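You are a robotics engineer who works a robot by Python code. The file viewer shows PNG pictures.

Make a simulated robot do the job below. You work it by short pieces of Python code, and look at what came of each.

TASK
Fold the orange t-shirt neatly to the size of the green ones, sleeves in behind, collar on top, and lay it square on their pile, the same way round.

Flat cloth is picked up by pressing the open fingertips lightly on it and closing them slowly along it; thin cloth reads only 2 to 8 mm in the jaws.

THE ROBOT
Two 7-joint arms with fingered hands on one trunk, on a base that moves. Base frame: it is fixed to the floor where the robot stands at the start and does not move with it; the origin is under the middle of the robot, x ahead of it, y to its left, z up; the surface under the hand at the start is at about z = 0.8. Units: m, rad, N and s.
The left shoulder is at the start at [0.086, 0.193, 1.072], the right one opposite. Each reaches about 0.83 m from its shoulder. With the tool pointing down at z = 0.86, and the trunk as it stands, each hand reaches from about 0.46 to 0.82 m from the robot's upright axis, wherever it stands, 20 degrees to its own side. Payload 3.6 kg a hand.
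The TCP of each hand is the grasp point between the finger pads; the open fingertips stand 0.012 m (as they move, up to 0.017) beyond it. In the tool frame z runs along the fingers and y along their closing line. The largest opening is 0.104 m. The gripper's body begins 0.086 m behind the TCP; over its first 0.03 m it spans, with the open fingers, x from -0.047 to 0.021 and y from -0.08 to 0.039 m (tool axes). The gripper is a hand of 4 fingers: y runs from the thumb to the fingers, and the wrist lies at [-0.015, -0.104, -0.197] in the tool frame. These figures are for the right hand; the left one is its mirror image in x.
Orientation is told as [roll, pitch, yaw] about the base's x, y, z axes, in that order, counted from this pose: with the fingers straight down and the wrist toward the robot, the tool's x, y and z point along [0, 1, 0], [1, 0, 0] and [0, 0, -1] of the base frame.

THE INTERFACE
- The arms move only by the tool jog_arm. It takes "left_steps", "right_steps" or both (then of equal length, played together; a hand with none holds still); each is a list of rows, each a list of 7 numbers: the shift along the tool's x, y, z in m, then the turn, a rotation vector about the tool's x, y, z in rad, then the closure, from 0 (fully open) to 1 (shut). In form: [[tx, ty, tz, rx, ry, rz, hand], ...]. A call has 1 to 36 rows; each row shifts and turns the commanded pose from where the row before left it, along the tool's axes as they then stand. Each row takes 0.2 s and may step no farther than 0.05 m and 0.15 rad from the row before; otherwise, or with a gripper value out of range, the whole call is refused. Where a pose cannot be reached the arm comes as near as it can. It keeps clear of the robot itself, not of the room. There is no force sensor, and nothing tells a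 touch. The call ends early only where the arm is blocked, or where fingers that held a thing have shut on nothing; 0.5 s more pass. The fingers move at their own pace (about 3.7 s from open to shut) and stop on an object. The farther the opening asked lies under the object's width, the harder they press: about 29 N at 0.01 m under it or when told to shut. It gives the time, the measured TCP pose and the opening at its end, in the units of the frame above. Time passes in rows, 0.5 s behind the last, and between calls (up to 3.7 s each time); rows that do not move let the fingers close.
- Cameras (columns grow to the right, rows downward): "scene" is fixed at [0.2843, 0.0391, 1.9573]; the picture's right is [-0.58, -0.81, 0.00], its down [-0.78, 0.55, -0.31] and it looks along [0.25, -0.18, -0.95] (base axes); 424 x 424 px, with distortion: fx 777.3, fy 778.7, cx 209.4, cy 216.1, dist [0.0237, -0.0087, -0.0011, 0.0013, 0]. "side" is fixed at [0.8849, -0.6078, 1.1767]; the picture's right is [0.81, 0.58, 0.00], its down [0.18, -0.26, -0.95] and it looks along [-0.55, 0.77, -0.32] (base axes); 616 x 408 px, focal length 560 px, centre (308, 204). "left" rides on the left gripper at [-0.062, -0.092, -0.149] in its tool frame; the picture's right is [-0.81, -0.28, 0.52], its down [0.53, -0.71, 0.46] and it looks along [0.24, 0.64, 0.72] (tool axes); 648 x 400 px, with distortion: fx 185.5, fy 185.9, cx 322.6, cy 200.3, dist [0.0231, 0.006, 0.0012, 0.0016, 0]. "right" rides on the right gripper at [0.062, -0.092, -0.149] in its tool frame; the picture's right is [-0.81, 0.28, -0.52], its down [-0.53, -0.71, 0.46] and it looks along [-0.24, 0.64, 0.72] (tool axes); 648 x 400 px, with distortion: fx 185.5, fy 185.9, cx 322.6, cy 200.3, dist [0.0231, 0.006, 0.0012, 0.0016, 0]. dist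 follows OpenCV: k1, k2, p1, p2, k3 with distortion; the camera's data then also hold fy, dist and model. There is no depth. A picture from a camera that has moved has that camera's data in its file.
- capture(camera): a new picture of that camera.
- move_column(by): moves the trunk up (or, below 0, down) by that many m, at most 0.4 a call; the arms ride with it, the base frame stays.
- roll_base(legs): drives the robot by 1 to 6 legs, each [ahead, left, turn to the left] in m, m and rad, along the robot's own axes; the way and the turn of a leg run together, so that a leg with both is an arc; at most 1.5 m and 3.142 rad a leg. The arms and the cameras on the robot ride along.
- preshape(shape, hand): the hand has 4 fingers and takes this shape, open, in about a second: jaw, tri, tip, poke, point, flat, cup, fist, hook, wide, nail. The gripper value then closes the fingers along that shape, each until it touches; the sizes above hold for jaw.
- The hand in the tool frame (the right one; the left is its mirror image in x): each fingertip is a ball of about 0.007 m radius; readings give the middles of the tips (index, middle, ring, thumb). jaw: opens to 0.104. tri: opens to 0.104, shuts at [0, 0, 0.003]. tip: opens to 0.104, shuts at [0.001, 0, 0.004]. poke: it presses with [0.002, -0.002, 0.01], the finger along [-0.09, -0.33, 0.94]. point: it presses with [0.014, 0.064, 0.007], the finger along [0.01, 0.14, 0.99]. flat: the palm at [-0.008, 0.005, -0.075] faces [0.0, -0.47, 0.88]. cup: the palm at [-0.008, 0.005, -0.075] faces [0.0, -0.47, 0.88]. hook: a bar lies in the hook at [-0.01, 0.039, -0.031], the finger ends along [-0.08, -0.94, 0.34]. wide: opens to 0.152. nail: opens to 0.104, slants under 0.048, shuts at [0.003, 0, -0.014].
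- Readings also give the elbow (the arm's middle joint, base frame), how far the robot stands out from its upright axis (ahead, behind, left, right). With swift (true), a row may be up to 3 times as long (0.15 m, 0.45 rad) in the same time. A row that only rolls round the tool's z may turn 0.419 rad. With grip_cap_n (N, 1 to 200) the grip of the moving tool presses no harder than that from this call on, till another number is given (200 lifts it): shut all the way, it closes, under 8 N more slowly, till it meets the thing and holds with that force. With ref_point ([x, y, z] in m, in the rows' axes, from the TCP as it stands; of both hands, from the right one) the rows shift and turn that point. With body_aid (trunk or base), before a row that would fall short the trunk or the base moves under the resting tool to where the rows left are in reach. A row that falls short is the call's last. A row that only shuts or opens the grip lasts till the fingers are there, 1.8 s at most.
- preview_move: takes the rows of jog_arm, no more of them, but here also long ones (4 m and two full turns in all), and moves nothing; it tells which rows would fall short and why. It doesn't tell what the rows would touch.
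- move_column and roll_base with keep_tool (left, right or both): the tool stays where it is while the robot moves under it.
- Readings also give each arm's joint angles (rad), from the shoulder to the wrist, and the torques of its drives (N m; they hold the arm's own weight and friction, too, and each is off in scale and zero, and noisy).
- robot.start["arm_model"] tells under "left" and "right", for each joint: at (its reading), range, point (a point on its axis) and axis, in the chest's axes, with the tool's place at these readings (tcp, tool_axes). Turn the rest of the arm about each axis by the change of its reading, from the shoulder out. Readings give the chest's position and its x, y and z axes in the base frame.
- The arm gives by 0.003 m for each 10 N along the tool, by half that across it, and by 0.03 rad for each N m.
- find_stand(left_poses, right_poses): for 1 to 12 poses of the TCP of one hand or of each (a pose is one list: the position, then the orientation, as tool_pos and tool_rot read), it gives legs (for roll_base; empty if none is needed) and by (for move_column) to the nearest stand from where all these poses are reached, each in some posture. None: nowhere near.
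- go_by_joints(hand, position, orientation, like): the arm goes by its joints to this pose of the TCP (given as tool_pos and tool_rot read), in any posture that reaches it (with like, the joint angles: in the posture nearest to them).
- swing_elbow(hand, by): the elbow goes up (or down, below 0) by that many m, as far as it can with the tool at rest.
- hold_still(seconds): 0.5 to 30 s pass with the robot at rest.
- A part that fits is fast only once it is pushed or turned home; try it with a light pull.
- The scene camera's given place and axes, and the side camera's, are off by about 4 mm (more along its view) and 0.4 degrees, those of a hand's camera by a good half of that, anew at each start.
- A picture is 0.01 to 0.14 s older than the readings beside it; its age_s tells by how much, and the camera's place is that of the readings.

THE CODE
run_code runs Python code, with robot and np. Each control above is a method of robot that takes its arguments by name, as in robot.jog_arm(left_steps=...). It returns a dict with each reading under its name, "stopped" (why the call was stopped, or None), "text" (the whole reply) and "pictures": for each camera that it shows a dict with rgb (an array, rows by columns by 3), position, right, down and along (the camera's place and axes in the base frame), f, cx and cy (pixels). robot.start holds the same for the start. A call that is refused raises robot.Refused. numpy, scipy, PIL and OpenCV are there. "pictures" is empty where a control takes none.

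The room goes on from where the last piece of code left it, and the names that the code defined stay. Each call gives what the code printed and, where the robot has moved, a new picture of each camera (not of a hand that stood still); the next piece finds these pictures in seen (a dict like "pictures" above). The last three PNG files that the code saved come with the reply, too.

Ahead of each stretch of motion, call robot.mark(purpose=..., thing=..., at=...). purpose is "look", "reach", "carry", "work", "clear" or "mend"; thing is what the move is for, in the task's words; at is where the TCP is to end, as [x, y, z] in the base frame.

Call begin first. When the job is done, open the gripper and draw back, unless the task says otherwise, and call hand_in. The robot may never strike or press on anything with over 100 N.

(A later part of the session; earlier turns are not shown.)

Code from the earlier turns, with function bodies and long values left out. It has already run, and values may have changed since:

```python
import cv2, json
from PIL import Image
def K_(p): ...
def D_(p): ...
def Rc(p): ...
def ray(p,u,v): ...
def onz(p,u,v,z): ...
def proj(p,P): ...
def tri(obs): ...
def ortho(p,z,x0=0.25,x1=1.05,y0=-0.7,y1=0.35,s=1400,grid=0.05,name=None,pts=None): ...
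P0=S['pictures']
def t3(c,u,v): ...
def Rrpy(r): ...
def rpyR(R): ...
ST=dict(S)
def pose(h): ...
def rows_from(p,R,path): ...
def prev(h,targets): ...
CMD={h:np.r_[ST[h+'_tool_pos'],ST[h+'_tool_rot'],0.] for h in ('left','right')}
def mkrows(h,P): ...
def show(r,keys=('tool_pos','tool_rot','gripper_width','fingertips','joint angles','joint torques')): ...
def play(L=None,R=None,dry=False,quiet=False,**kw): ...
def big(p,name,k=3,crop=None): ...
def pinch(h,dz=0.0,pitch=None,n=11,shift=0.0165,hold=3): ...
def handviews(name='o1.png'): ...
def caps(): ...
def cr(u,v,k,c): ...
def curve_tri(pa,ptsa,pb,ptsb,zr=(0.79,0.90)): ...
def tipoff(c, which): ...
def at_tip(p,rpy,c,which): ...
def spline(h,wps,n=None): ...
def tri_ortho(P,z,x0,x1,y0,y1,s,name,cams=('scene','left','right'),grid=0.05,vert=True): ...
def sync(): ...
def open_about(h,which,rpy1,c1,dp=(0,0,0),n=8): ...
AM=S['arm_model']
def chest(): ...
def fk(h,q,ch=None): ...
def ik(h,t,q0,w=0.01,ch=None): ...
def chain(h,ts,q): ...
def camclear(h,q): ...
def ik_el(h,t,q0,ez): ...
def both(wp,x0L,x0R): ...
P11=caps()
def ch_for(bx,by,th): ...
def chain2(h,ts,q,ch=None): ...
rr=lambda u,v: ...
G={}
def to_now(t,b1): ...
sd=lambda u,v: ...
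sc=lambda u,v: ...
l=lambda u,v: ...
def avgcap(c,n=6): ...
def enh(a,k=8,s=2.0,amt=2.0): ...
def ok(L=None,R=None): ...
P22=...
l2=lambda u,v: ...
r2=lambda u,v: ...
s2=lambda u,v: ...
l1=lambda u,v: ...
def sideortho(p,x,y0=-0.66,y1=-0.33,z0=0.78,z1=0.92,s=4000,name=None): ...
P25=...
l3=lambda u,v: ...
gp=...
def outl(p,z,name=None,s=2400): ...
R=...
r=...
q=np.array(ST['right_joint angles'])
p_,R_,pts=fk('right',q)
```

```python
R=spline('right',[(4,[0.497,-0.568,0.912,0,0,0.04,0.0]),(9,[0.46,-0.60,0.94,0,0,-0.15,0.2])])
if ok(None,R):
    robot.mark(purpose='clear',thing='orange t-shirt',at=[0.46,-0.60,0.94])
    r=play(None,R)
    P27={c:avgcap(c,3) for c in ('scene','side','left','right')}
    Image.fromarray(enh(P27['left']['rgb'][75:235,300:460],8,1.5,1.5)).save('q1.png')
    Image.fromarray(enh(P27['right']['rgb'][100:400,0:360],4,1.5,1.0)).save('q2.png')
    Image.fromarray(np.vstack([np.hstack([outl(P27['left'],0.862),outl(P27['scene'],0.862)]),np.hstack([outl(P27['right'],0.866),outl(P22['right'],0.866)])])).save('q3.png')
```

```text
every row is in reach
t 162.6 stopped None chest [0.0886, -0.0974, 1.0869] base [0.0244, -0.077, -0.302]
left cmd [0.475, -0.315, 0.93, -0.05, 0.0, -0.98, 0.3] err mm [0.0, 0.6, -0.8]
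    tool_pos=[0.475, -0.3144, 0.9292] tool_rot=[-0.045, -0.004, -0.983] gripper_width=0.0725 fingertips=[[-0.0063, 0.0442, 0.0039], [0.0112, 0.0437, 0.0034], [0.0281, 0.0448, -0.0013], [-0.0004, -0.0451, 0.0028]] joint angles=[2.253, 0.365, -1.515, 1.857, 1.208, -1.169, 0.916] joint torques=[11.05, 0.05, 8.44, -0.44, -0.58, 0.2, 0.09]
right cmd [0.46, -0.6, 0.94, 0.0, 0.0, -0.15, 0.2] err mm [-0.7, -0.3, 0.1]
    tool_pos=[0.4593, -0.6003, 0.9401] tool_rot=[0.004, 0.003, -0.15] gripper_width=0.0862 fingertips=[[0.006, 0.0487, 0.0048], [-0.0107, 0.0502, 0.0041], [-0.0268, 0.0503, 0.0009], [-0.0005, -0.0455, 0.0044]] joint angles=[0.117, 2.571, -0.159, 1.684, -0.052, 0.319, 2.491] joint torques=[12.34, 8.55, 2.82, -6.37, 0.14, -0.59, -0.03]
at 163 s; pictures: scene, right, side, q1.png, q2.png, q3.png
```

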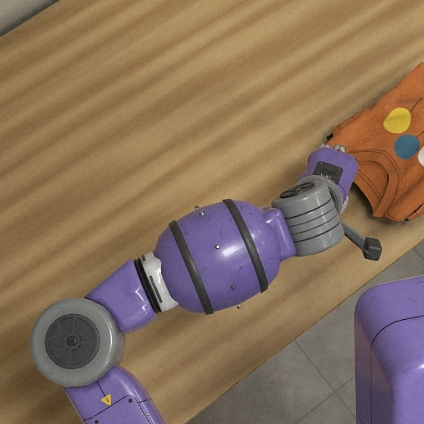

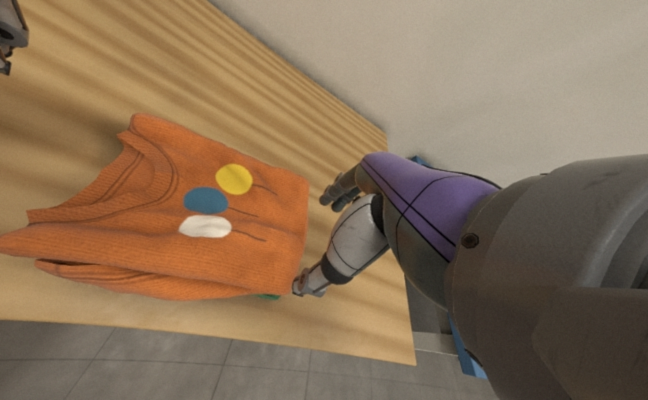

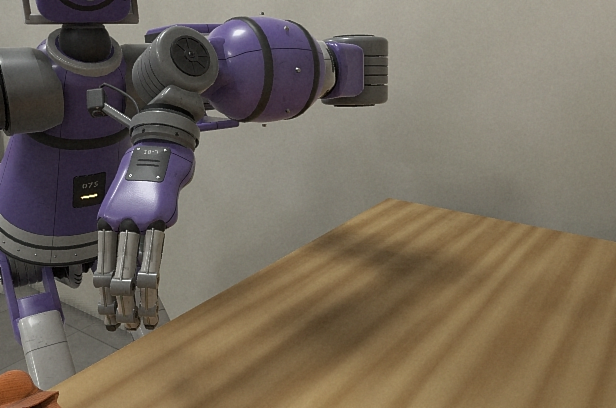

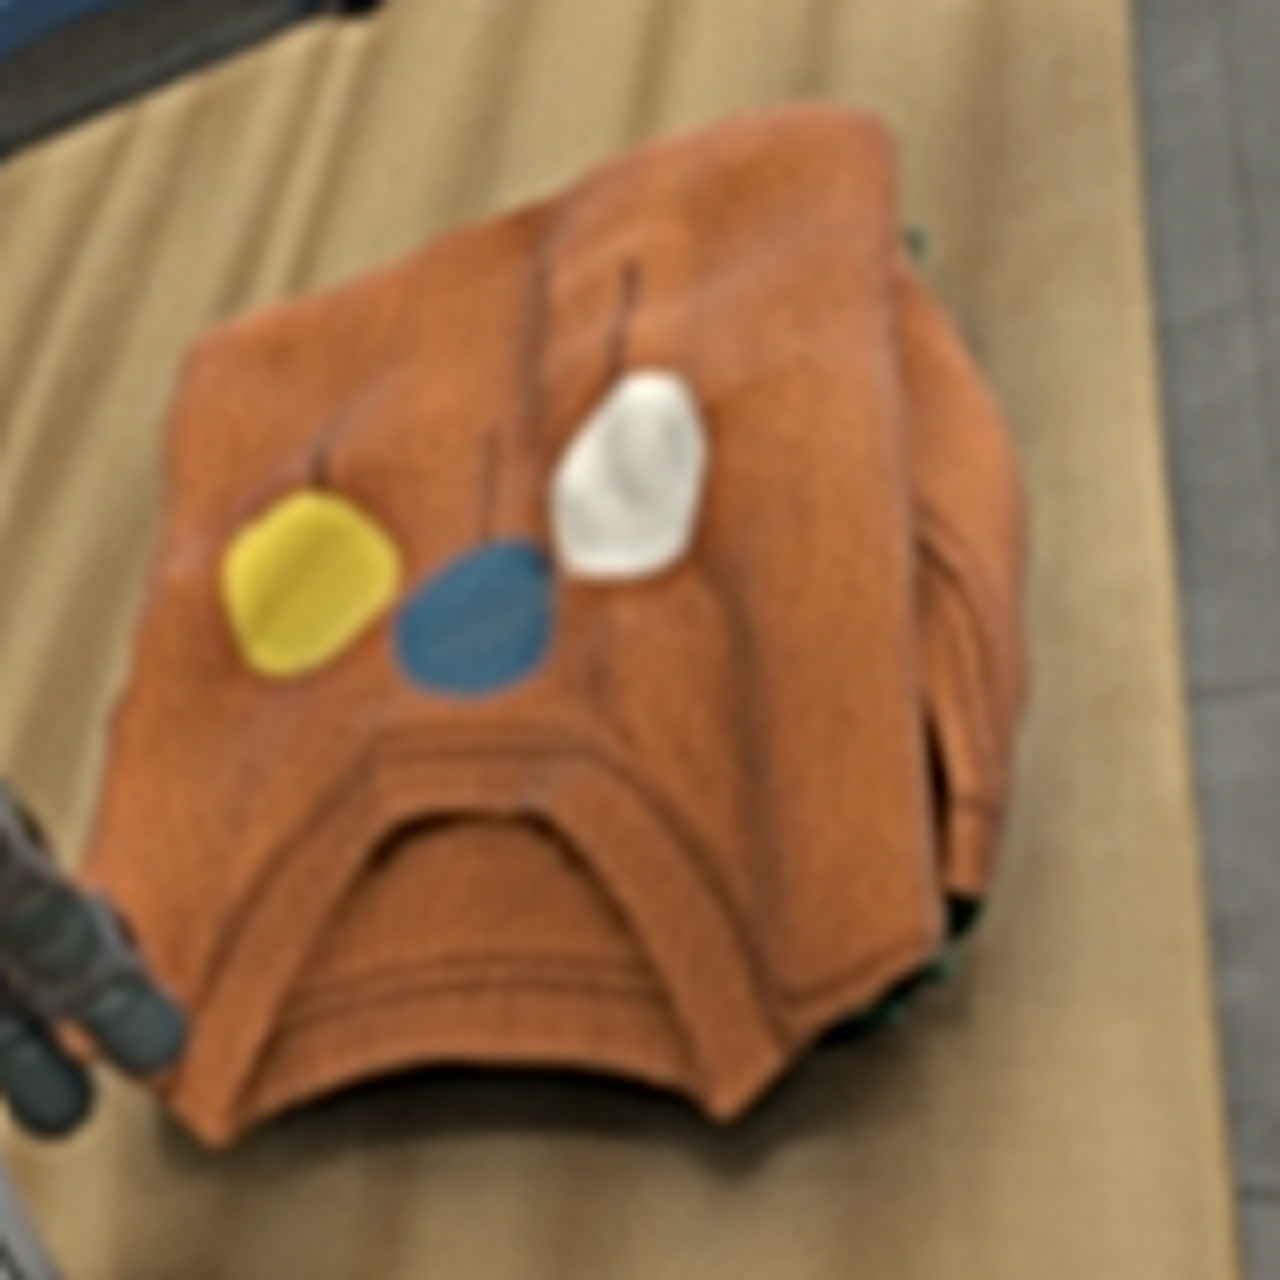

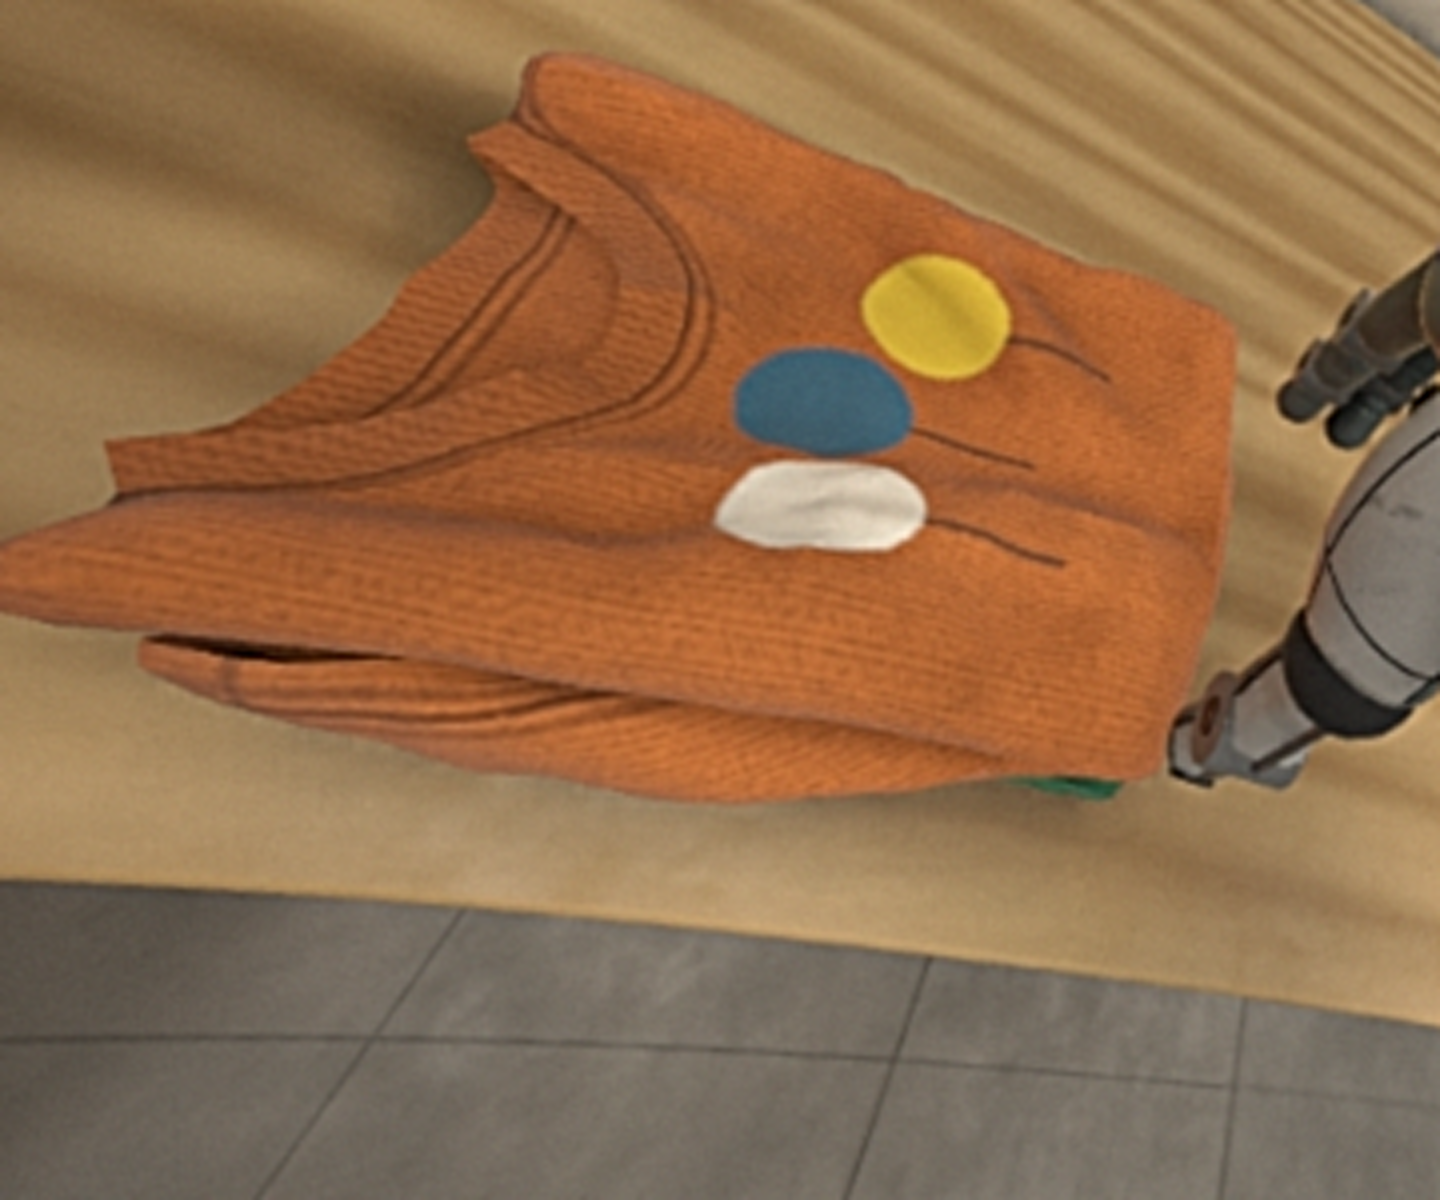

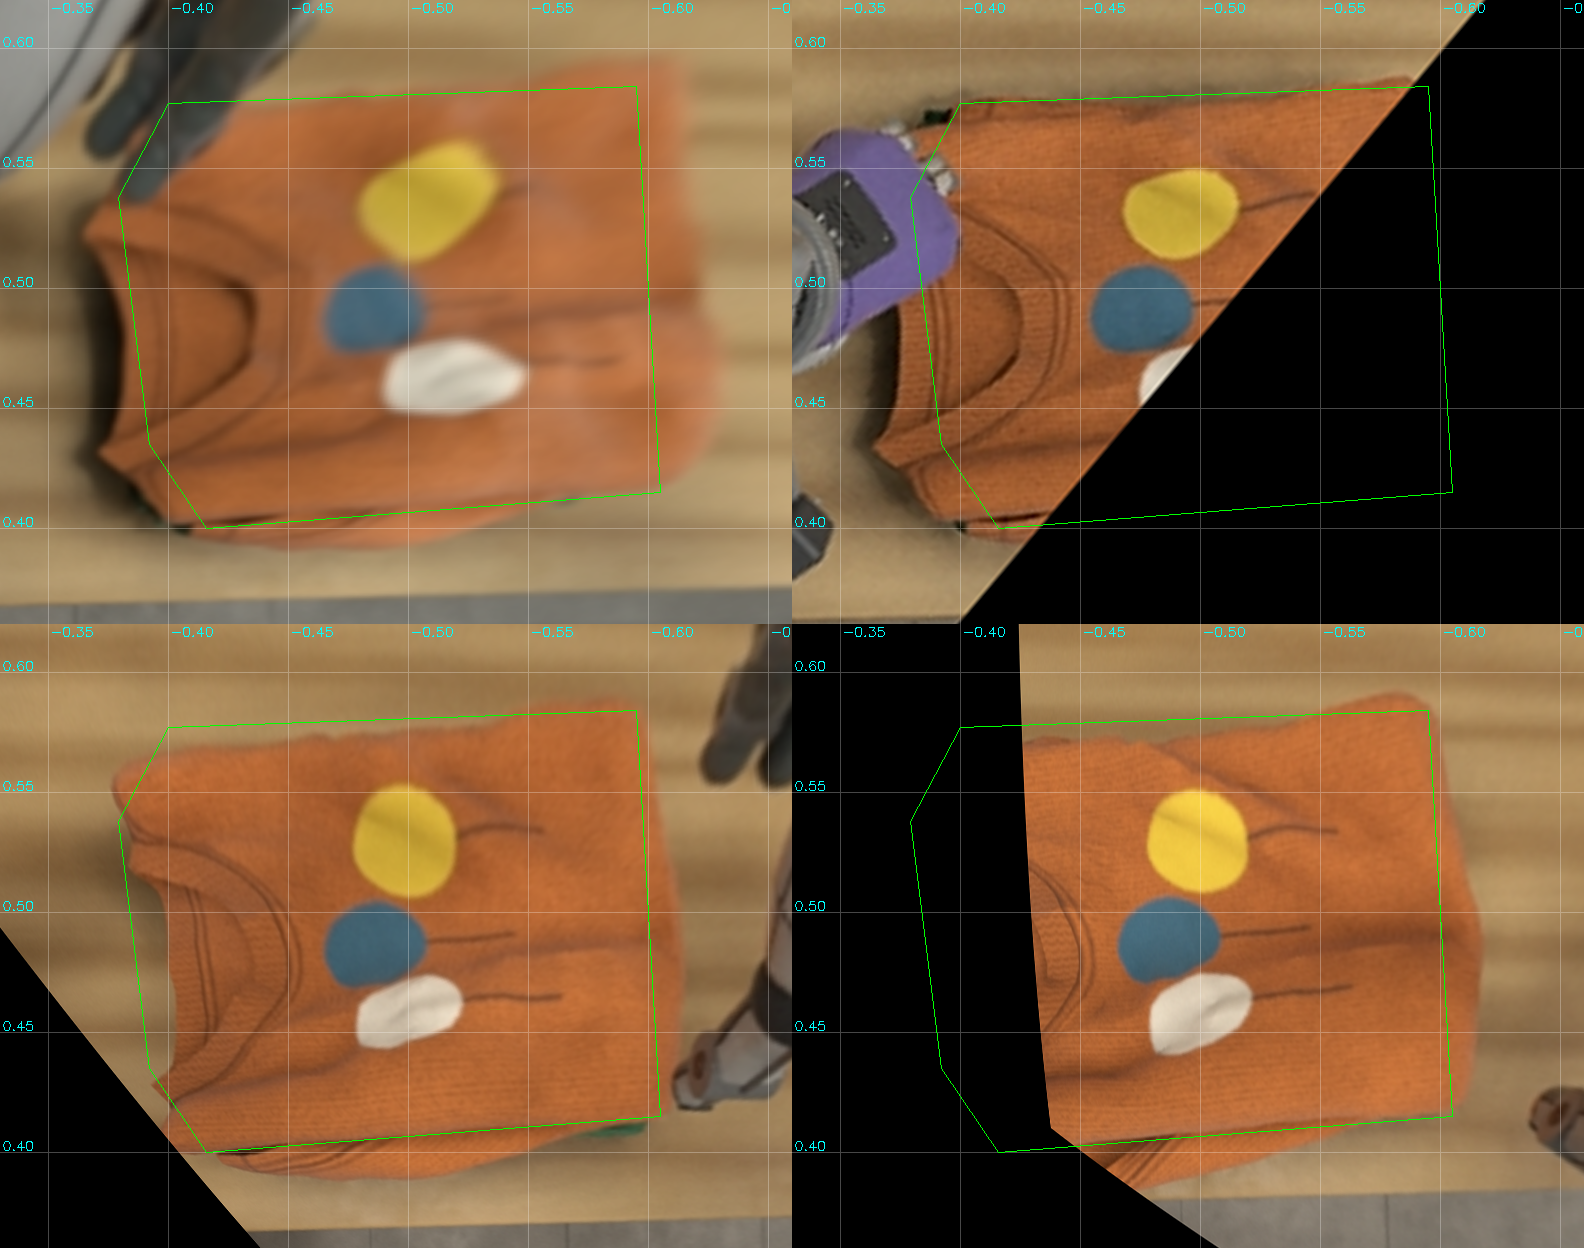

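```python
l4=lambda u,v:(P27['left'],)+cr(u,v,8,(300,75)); r4=lambda u,v:(P27['right'],)+cr(u,v,4,(0,100))
F={}
for n,a,b in [('near tip',(722,1118),(106,442)),('far tip',(220,1145),(468,138)),('hem corner',(978,893),(140,655)),('near sh',(937,945),(-25,570)),('bstr',(492,430),(1034,467)),('wstr',(632,262),(1064,563)),('wtop',(620,372),(928,522)),('ytop',(320,490),(1012,340)),('farfold',(190,355),(1232,325)),('nearfold',(880,120),(1155,770)),('collar bottom',(490,735),(705,345)),('green near fold',(920,235),(1115,797))]:
    X,e=tri([l4(*a),r4(*b)]); F[n]=X; print(n,X.round(3),e)
ax=np.array([0.056,-0.998,0]); sd=np.array([0.998,0.056,0]); c0=np.array([0.493,-0.494,0])
for n in F: print(n,'along %.3f across %.3f'%((F[n]-c0)@ax,(F[n]-c0)@sd))
for n in G: print('G',n,'along %.3f across %.3f'%((G[n]-c0)@ax,(G[n]-c0)@sd))
```

```text
near tip [ 0.435 -0.379  0.844] [0.0017, 0.0017]
far tip [ 0.531 -0.371  0.847] [0.0001, 0.0001]
hem corner [ 0.398 -0.415  0.853] [0.0002, 0.0002]
near sh [ 0.404 -0.398  0.866] [0.0011, 0.0011]
bstr [ 0.496 -0.545  0.86 ] [0.0013, 0.0013]
wstr [ 0.461 -0.562  0.879] [0.001, 0.001]
wtop [ 0.458 -0.524  0.882] [0.0013, 0.0013]
ytop [ 0.528 -0.522  0.874] [0.0013, 0.0013]
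farfold [ 0.587 -0.595  0.867] [0.0019, 0.0019]
nearfold [ 0.419 -0.61   0.862] [0.0003, 0.0003]
collar bottom [ 0.485 -0.453  0.864] [0.0037, 0.0037]
green near fold [ 0.414 -0.61   0.831] [0.0004, 0.0004]
near tip along -0.118 across -0.052
far tip along -0.120 across 0.045
hem corner along -0.084 across -0.090
near sh along -0.101 across -0.084
bstr along 0.051 across 0.000
wstr along 0.066 across -0.035
wtop along 0.028 across -0.036
ytop along 0.029 across 0.034
farfold along 0.106 across 0.088
nearfold along 0.111 across -0.080
collar bottom along -0.041 across -0.005
green near fold along 0.111 across -0.085
G farfold along 0.097 across 0.086
G nearfold along 0.108 across -0.084
G nearsh along -0.081 across -0.088
G neartip along -0.103 across -0.052
G farsh along -0.089 across 0.087
G fartip along -0.112 across 0.051
G yellow along 0.020 across 0.036
G blue along -0.001 across -0.003
G white along 0.022 across -0.043
at 163 s; pictures: none, as the robot has not moved
```

```python
for pitch,yaw in [(-0.75,0.15),(-0.7,0.0),(-0.8,0.1)]:
    R=spline('right',[(8,[0.375,-0.535,0.915,0,pitch*0.55,yaw*0.5,0.65]),(15,[0.358,-0.483,0.858,0,pitch,yaw,1.0]),(17,[0.366,-0.481,0.856,0,pitch,yaw,1.0]),(25,[0.407,-0.479,0.856,0,pitch,yaw,1.0])])
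    print(pitch,yaw); play(None,R,dry=True)
R=spline('right',[(8,[0.375,-0.535,0.915,0,-0.41,0.07,0.65]),(15,[0.358,-0.483,0.858,0,-0.75,0.15,1.0]),(17,[0.366,-0.481,0.856,0,-0.75,0.15,1.0]),(25,[0.407,-0.479,0.856,0,-0.75,0.15,1.0])])
q=chain2('right',R[[1,3,5,7,9,11,14,17,20,24]],np.array(ST['right_joint angles']))
```

```text
-0.75 0.15
right_steps 25 max step 0.0187 0.078
every row is in reach
right fingertips at the last pose, as now bent (base frame): [[0.445, -0.467, 0.885], [0.448, -0.484, 0.887], [0.448, -0.501, 0.889], [0.376, -0.484, 0.821]]
-0.7 0.0
right_steps 25 max step 0.0187 0.068
every row is in reach
right fingertips at the last pose, as now bent (base frame): [[0.448, -0.473, 0.883], [0.448, -0.49, 0.885], [0.446, -0.507, 0.887], [0.374, -0.479, 0.822]]
-0.8 0.1
right_steps 25 max step 0.0187 0.08
every row is in reach
right fingertips at the last pose, as now bent (base frame): [[0.444, -0.469, 0.887], [0.446, -0.486, 0.888], [0.445, -0.503, 0.89], [0.377, -0.482, 0.819]]
[ 0.45 -0.59  0.94  0.   -0.05 -0.12  0.31] q [ 0.18  2.52 -0.17  1.78 -0.08  0.24  2.45] e 0.0 el [ 0.11 -0.5   1.29] wr [ 0.33 -0.59  1.13] (0.092, -0.021)
[ 0.42 -0.58  0.93  0.   -0.16 -0.06  0.43] q [ 0.34  2.37 -0.24  1.96 -0.16  0.11  2.35] e 0.0 el [ 0.06 -0.52  1.28] wr [ 0.29 -0.58  1.11] (0.092, -0.03)
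[ 0.39 -0.55  0.92  0.   -0.29  0.02  0.54] q [ 0.58  2.18 -0.41  2.13 -0.28  0.01  2.23] e 0.0 el [-0.   -0.55  1.24] wr [ 0.24 -0.57  1.08] (0.092, -0.037)
[ 0.38 -0.54  0.92  0.   -0.41  0.07  0.65] q [ 0.88  2.02 -0.67  2.23 -0.39 -0.03  2.14] e 0.001 el [-0.05 -0.56  1.2 ] wr [ 0.2  -0.56  1.05] (0.092, -0.04)
[ 0.37 -0.52  0.9   0.   -0.53  0.1   0.75] q [ 1.3   1.9  -1.1   2.29 -0.58 -0.07  2.12] e 0.002 el [-0.08 -0.57  1.14] wr [ 0.18 -0.55  1.02] (0.092, -0.044)
[ 0.36 -0.5   0.88  0.   -0.65  0.13  0.85] q [ 1.4   1.86 -1.36  2.32 -1.35 -0.27  2.74] e 0.004 el [-0.08 -0.57  1.12] wr [ 0.16 -0.54  0.97] (0.092, -0.05)
[ 0.36 -0.48  0.86  0.   -0.75  0.15  1.  ] q [ 1.34  1.81 -1.47  2.29 -1.57 -0.48  2.84] e 0.001 el [-0.07 -0.57  1.11] wr [ 0.15 -0.53  0.93] (0.092, -0.053)
[ 0.37 -0.48  0.86  0.   -0.75  0.15  1.  ] q [ 1.35  1.76 -1.45  2.28 -1.51 -0.46  2.78] e 0.0 el [-0.06 -0.58  1.1 ] wr [ 0.16 -0.53  0.93] (0.092, -0.054)
[ 0.39 -0.48  0.86  0.   -0.75  0.15  1.  ] q [ 1.37  1.7  -1.42  2.25 -1.42 -0.42  2.7 ] e 0.0 el [-0.05 -0.58  1.09] wr [ 0.18 -0.53  0.93] (0.092, -0.055)
[ 0.41 -0.48  0.86  0.   -0.75  0.15  1.  ] q [ 1.39  1.65 -1.4   2.22 -1.34 -0.39  2.64] e 0.0 el [-0.04 -0.59  1.08] wr [ 0.2  -0.53  0.93] (0.092, -0.056)
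at 163 s; pictures: scene, side
```

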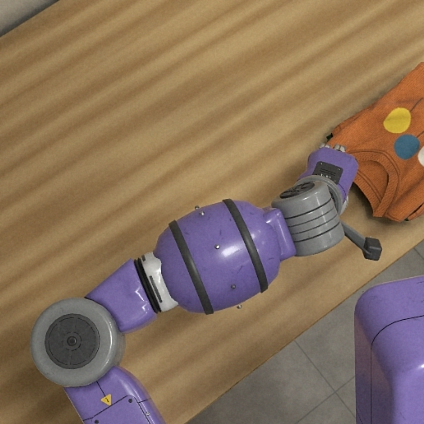

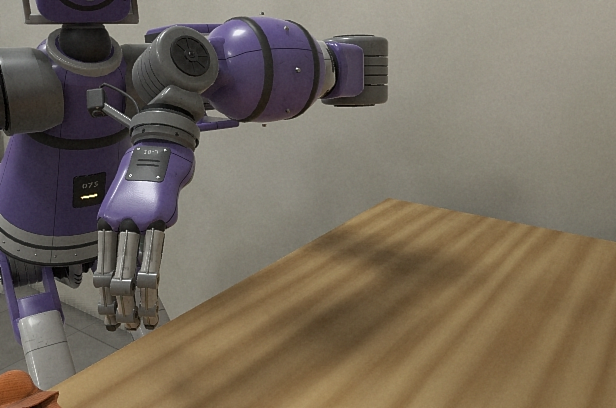

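```python
R=spline('right',[(8,[0.375,-0.535,0.915,0,-0.41,0.07,0.65]),(15,[0.358,-0.485,0.859,0,-0.75,0.15,1.0]),(17,[0.366,-0.483,0.856,0,-0.78,0.14,1.0]),(26,[0.408,-0.480,0.8565,0,-0.82,0.11,1.0])])
if ok(None,R):
    robot.mark(purpose='work',thing='orange t-shirt',at=[0.408,-0.480,0.8565])
    r=play(None,R)
    P28={c:avgcap(c,3) for c in ('scene','left','right')}
    Image.fromarray(enh(P28['left']['rgb'][65:235,300:520],6,1.5,1.5)).save('r1.png')
    sideortho(P28['right'],0.405,name='r2.png')
```

```text
every row is in reach
t 169.8 stopped None chest [0.0886, -0.0974, 1.0869] base [0.0244, -0.077, -0.302]
left cmd [0.475, -0.315, 0.93, -0.05, 0.0, -0.98, 0.3] err mm [0.0, 0.6, -0.7]
    tool_pos=[0.475, -0.3144, 0.9293] tool_rot=[-0.045, -0.004, -0.983] gripper_width=0.0725 fingertips=[[-0.0063, 0.0442, 0.0039], [0.0112, 0.0437, 0.0034], [0.0281, 0.0448, -0.0013], [-0.0004, -0.0451, 0.0028]] joint angles=[2.255, 0.363, -1.515, 1.857, 1.208, -1.169, 0.916] joint torques=[10.9, 0.51, 8.0, -0.12, -0.62, 0.23, 0.13]
right cmd [0.408, -0.48, 0.8565, 0.0, -0.82, 0.11, 1.0] err mm [-1.0, -0.2, -0.3]
    tool_pos=[0.407, -0.4802, 0.8562] tool_rot=[0.004, -0.815, 0.108] gripper_width=0.0 fingertips=[[0.0105, -0.0003, 0.0035], [-0.0108, 0.0023, 0.0032], [-0.0274, -0.0005, 0.0017], [0.0005, 0.0031, 0.0003]] joint angles=[2.449, 1.684, -2.452, 2.224, 1.796, 0.403, -0.576] joint torques=[5.1, -2.94, 5.69, 3.31, -0.05, 0.73, -0.03]
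at 173 s; pictures: scene, right, side, r1.png, r2.png
```

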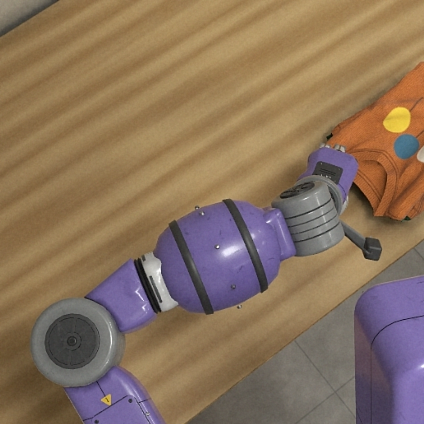

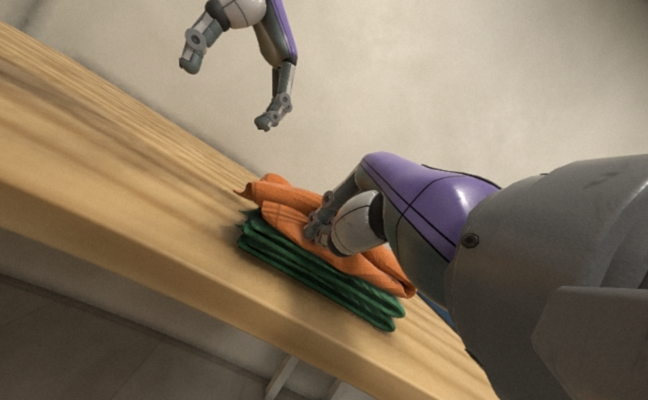

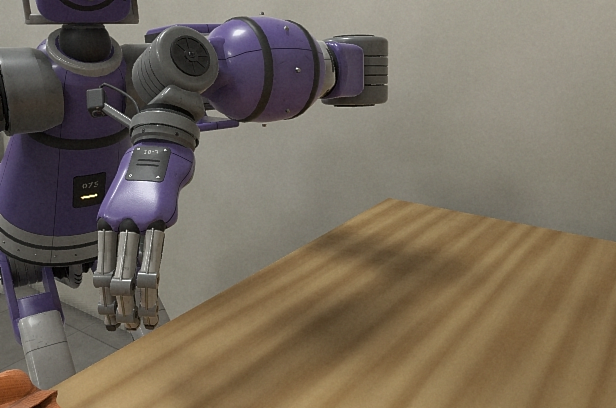

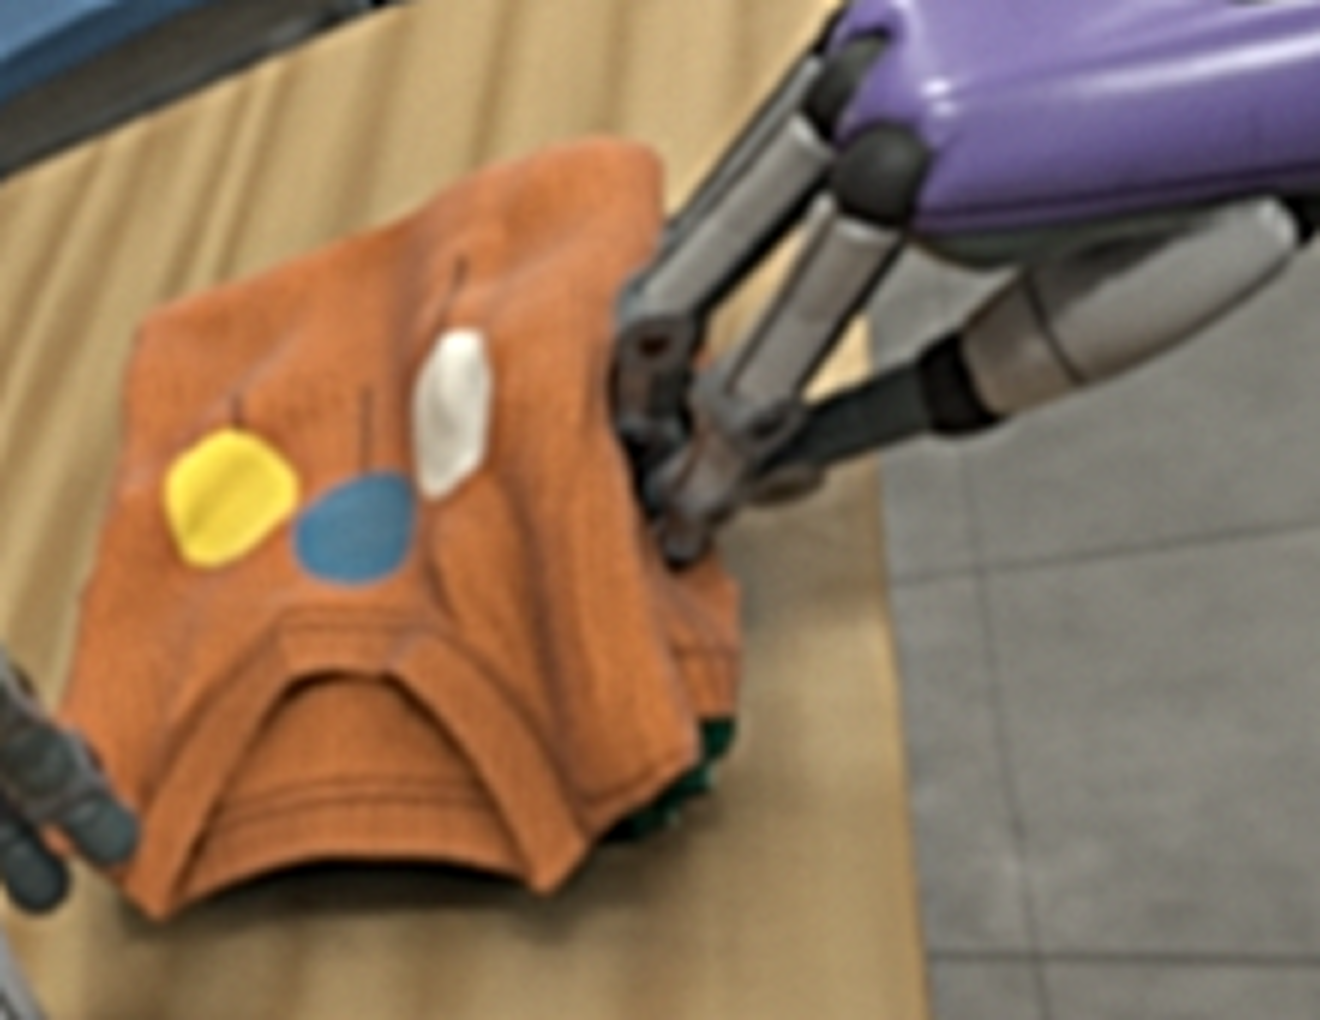

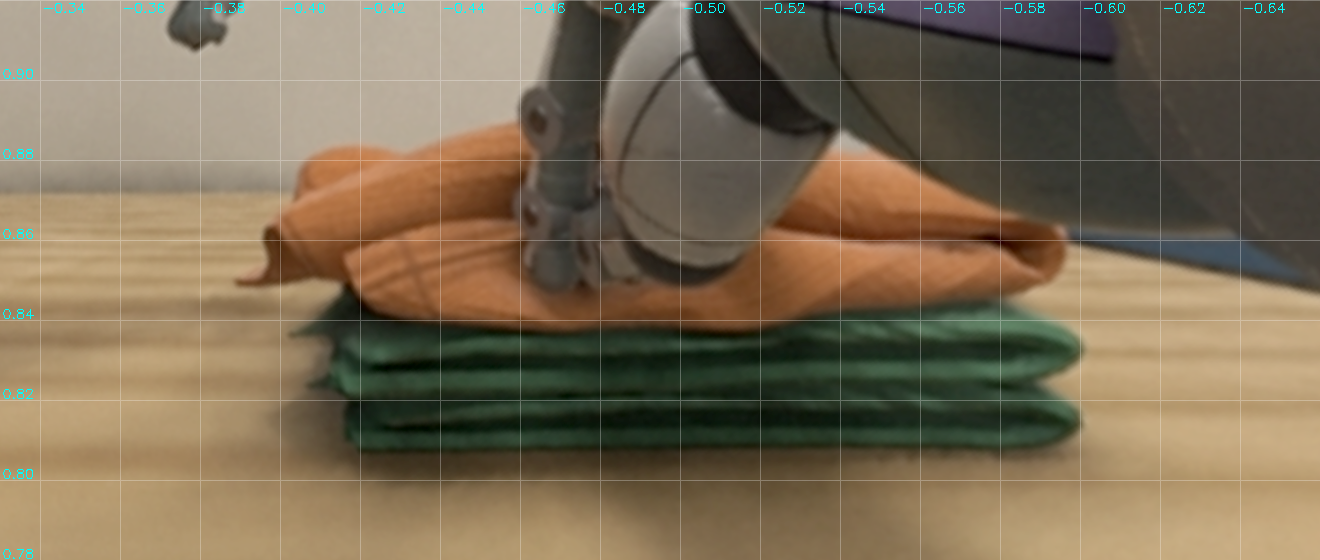

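```python
R=spline('right',[(5,[0.372,-0.486,0.859,0,-0.78,0.12,1.0]),(12,[0.37,-0.56,0.925,0,-0.5,0.0,0.7])])
if ok(None,R):
    robot.mark(purpose='clear',thing='orange t-shirt',at=[0.37,-0.56,0.925])
    r=play(None,R)
    P29={c:avgcap(c,3) for c in ('scene','left','right')}
    Image.fromarray(enh(P29['left']['rgb'][75:235,300:460],7,1.5,1.5)).save('s1.png')
    sideortho(P29['right'],0.40,z1=0.94,name='s2.png')
    Image.fromarray(np.hstack([outl(P29['left'],0.862),outl(P29['scene'],0.862)])).save('s3.png')
```

```text
every row is in reach
t 176.1 stopped None chest [0.0886, -0.0975, 1.0866] base [0.0244, -0.077, -0.302]
left cmd [0.475, -0.315, 0.93, -0.05, 0.0, -0.98, 0.3] err mm [-0.1, 0.5, -0.7]
    tool_pos=[0.4749, -0.3145, 0.9293] tool_rot=[-0.045, -0.004, -0.983] gripper_width=0.0725 fingertips=[[-0.0063, 0.0442, 0.0039], [0.0112, 0.0437, 0.0034], [0.0281, 0.0448, -0.0013], [-0.0004, -0.0451, 0.0028]] joint angles=[2.255, 0.363, -1.513, 1.857, 1.208, -1.169, 0.916] joint torques=[10.55, 0.54, 7.75, -0.15, -0.64, 0.3, 0.1]
right cmd [0.37, -0.56, 0.925, 0.0, -0.5, 0.0, 0.7] err mm [-0.2, -0.3, 0.2]
    tool_pos=[0.3698, -0.5603, 0.9252] tool_rot=[0.002, -0.499, -0.002] gripper_width=0.0307 fingertips=[[0.0065, 0.0219, 0.0035], [-0.0108, 0.0224, 0.0045], [-0.0273, 0.0233, 0.0006], [-0.0003, -0.0233, 0.0031]] joint angles=[1.154, 1.979, -0.916, 2.217, 2.642, 0.047, -0.951] joint torques=[3.54, 11.15, 5.86, -0.44, 0.04, 0.54, 0.1]
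at 176 s; pictures: scene, right, side, s1.png, s2.png, s3.png
```

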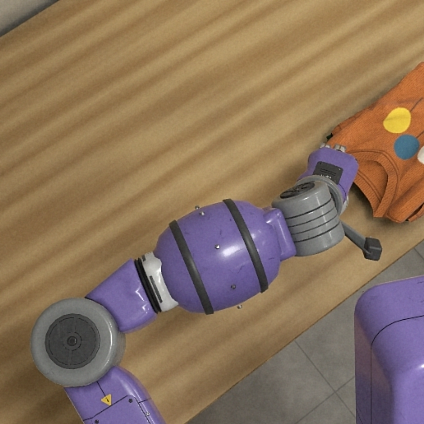

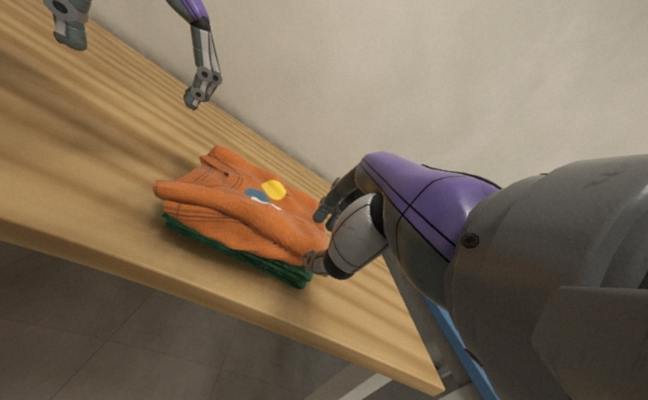

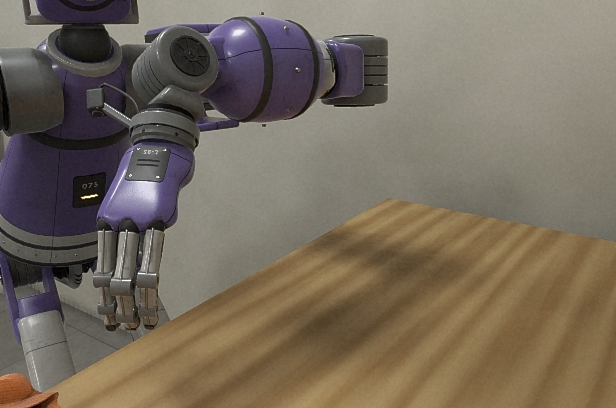

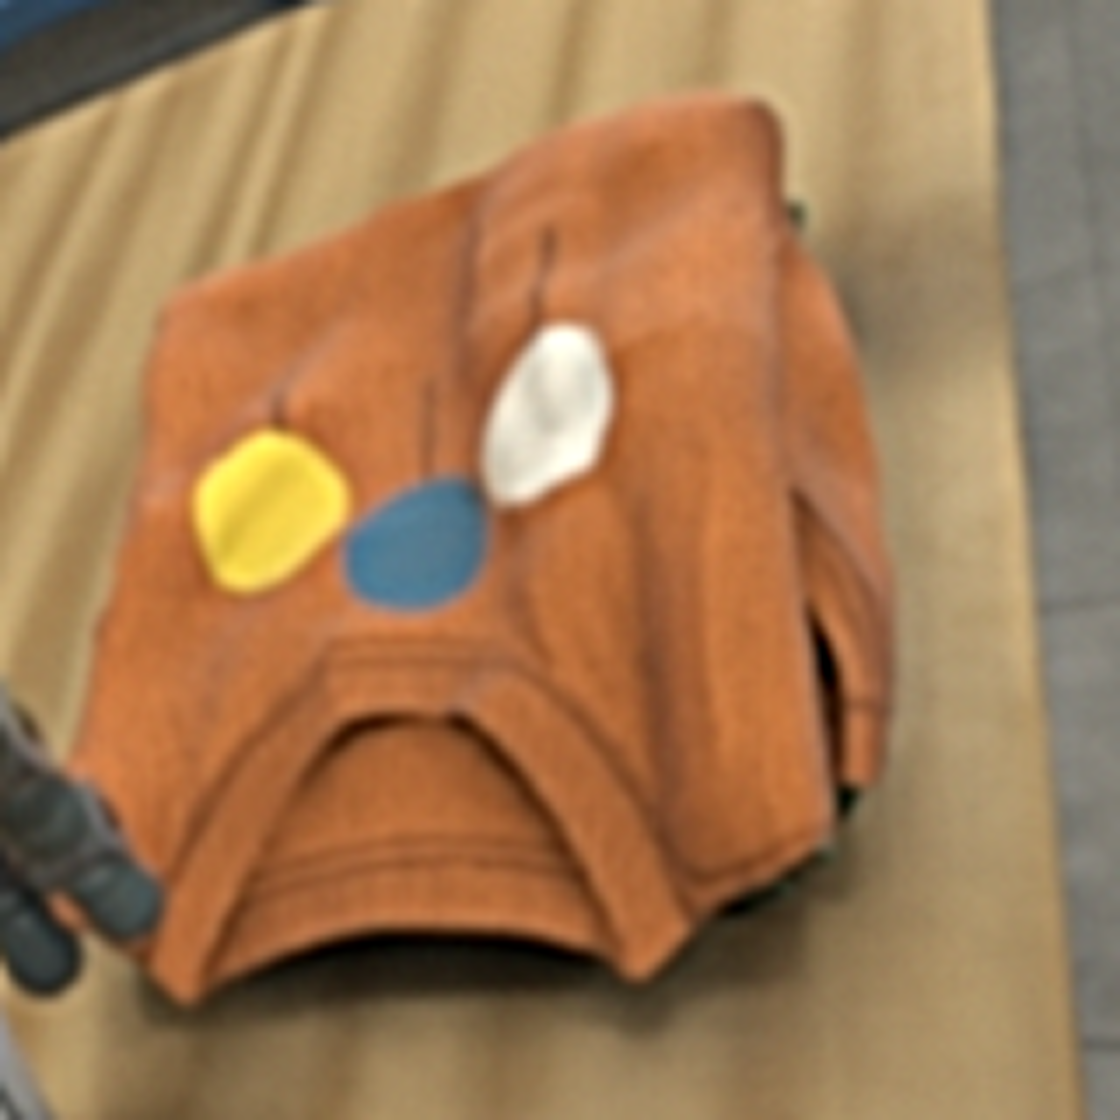

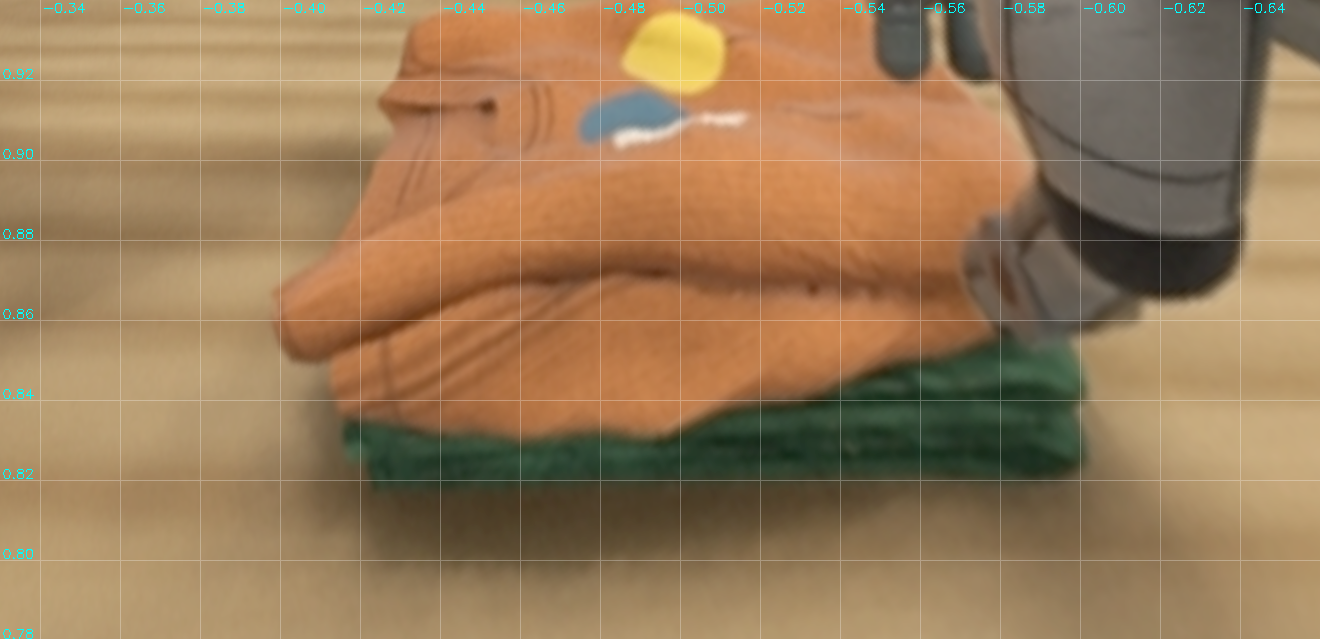

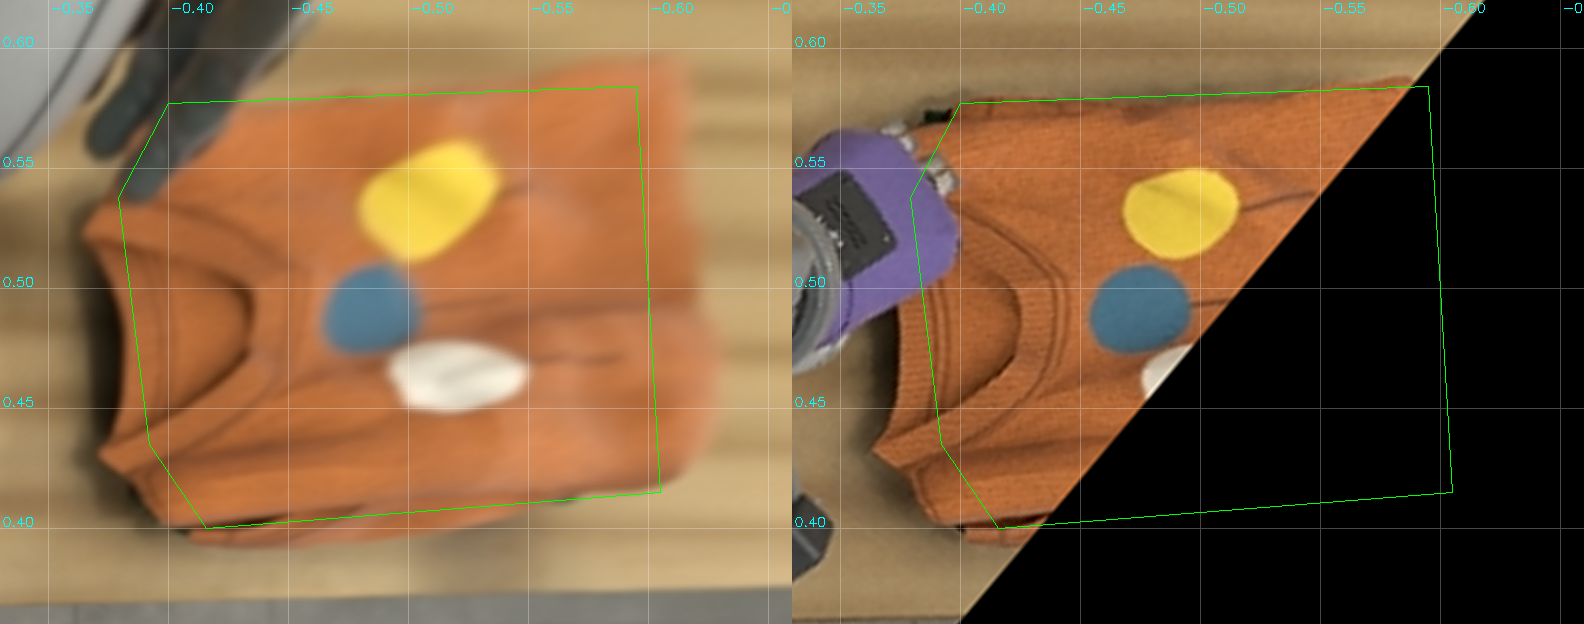

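```python
print(P11.keys(), P29['right']['position'])
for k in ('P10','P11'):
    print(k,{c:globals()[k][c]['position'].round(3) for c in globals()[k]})
big(P11['side'],'t1.png',2)
Image.fromarray(enh(P29['right']['rgb'][130:300,140:350],6,1.5,1.0)).save('t2.png')
Image.fromarray(np.vstack([P11['left']['rgb'],P11['right']['rgb']])).resize((972,1200)).save('t3.png')
```

```text
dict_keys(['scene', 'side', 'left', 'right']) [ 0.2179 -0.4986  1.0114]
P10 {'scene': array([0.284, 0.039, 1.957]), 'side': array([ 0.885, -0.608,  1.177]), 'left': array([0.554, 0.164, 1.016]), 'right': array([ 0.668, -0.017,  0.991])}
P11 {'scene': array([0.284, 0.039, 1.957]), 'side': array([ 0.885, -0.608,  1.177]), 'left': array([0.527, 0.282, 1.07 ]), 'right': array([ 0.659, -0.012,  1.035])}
at 176 s; pictures: t1.png, t2.png, t3.png
```

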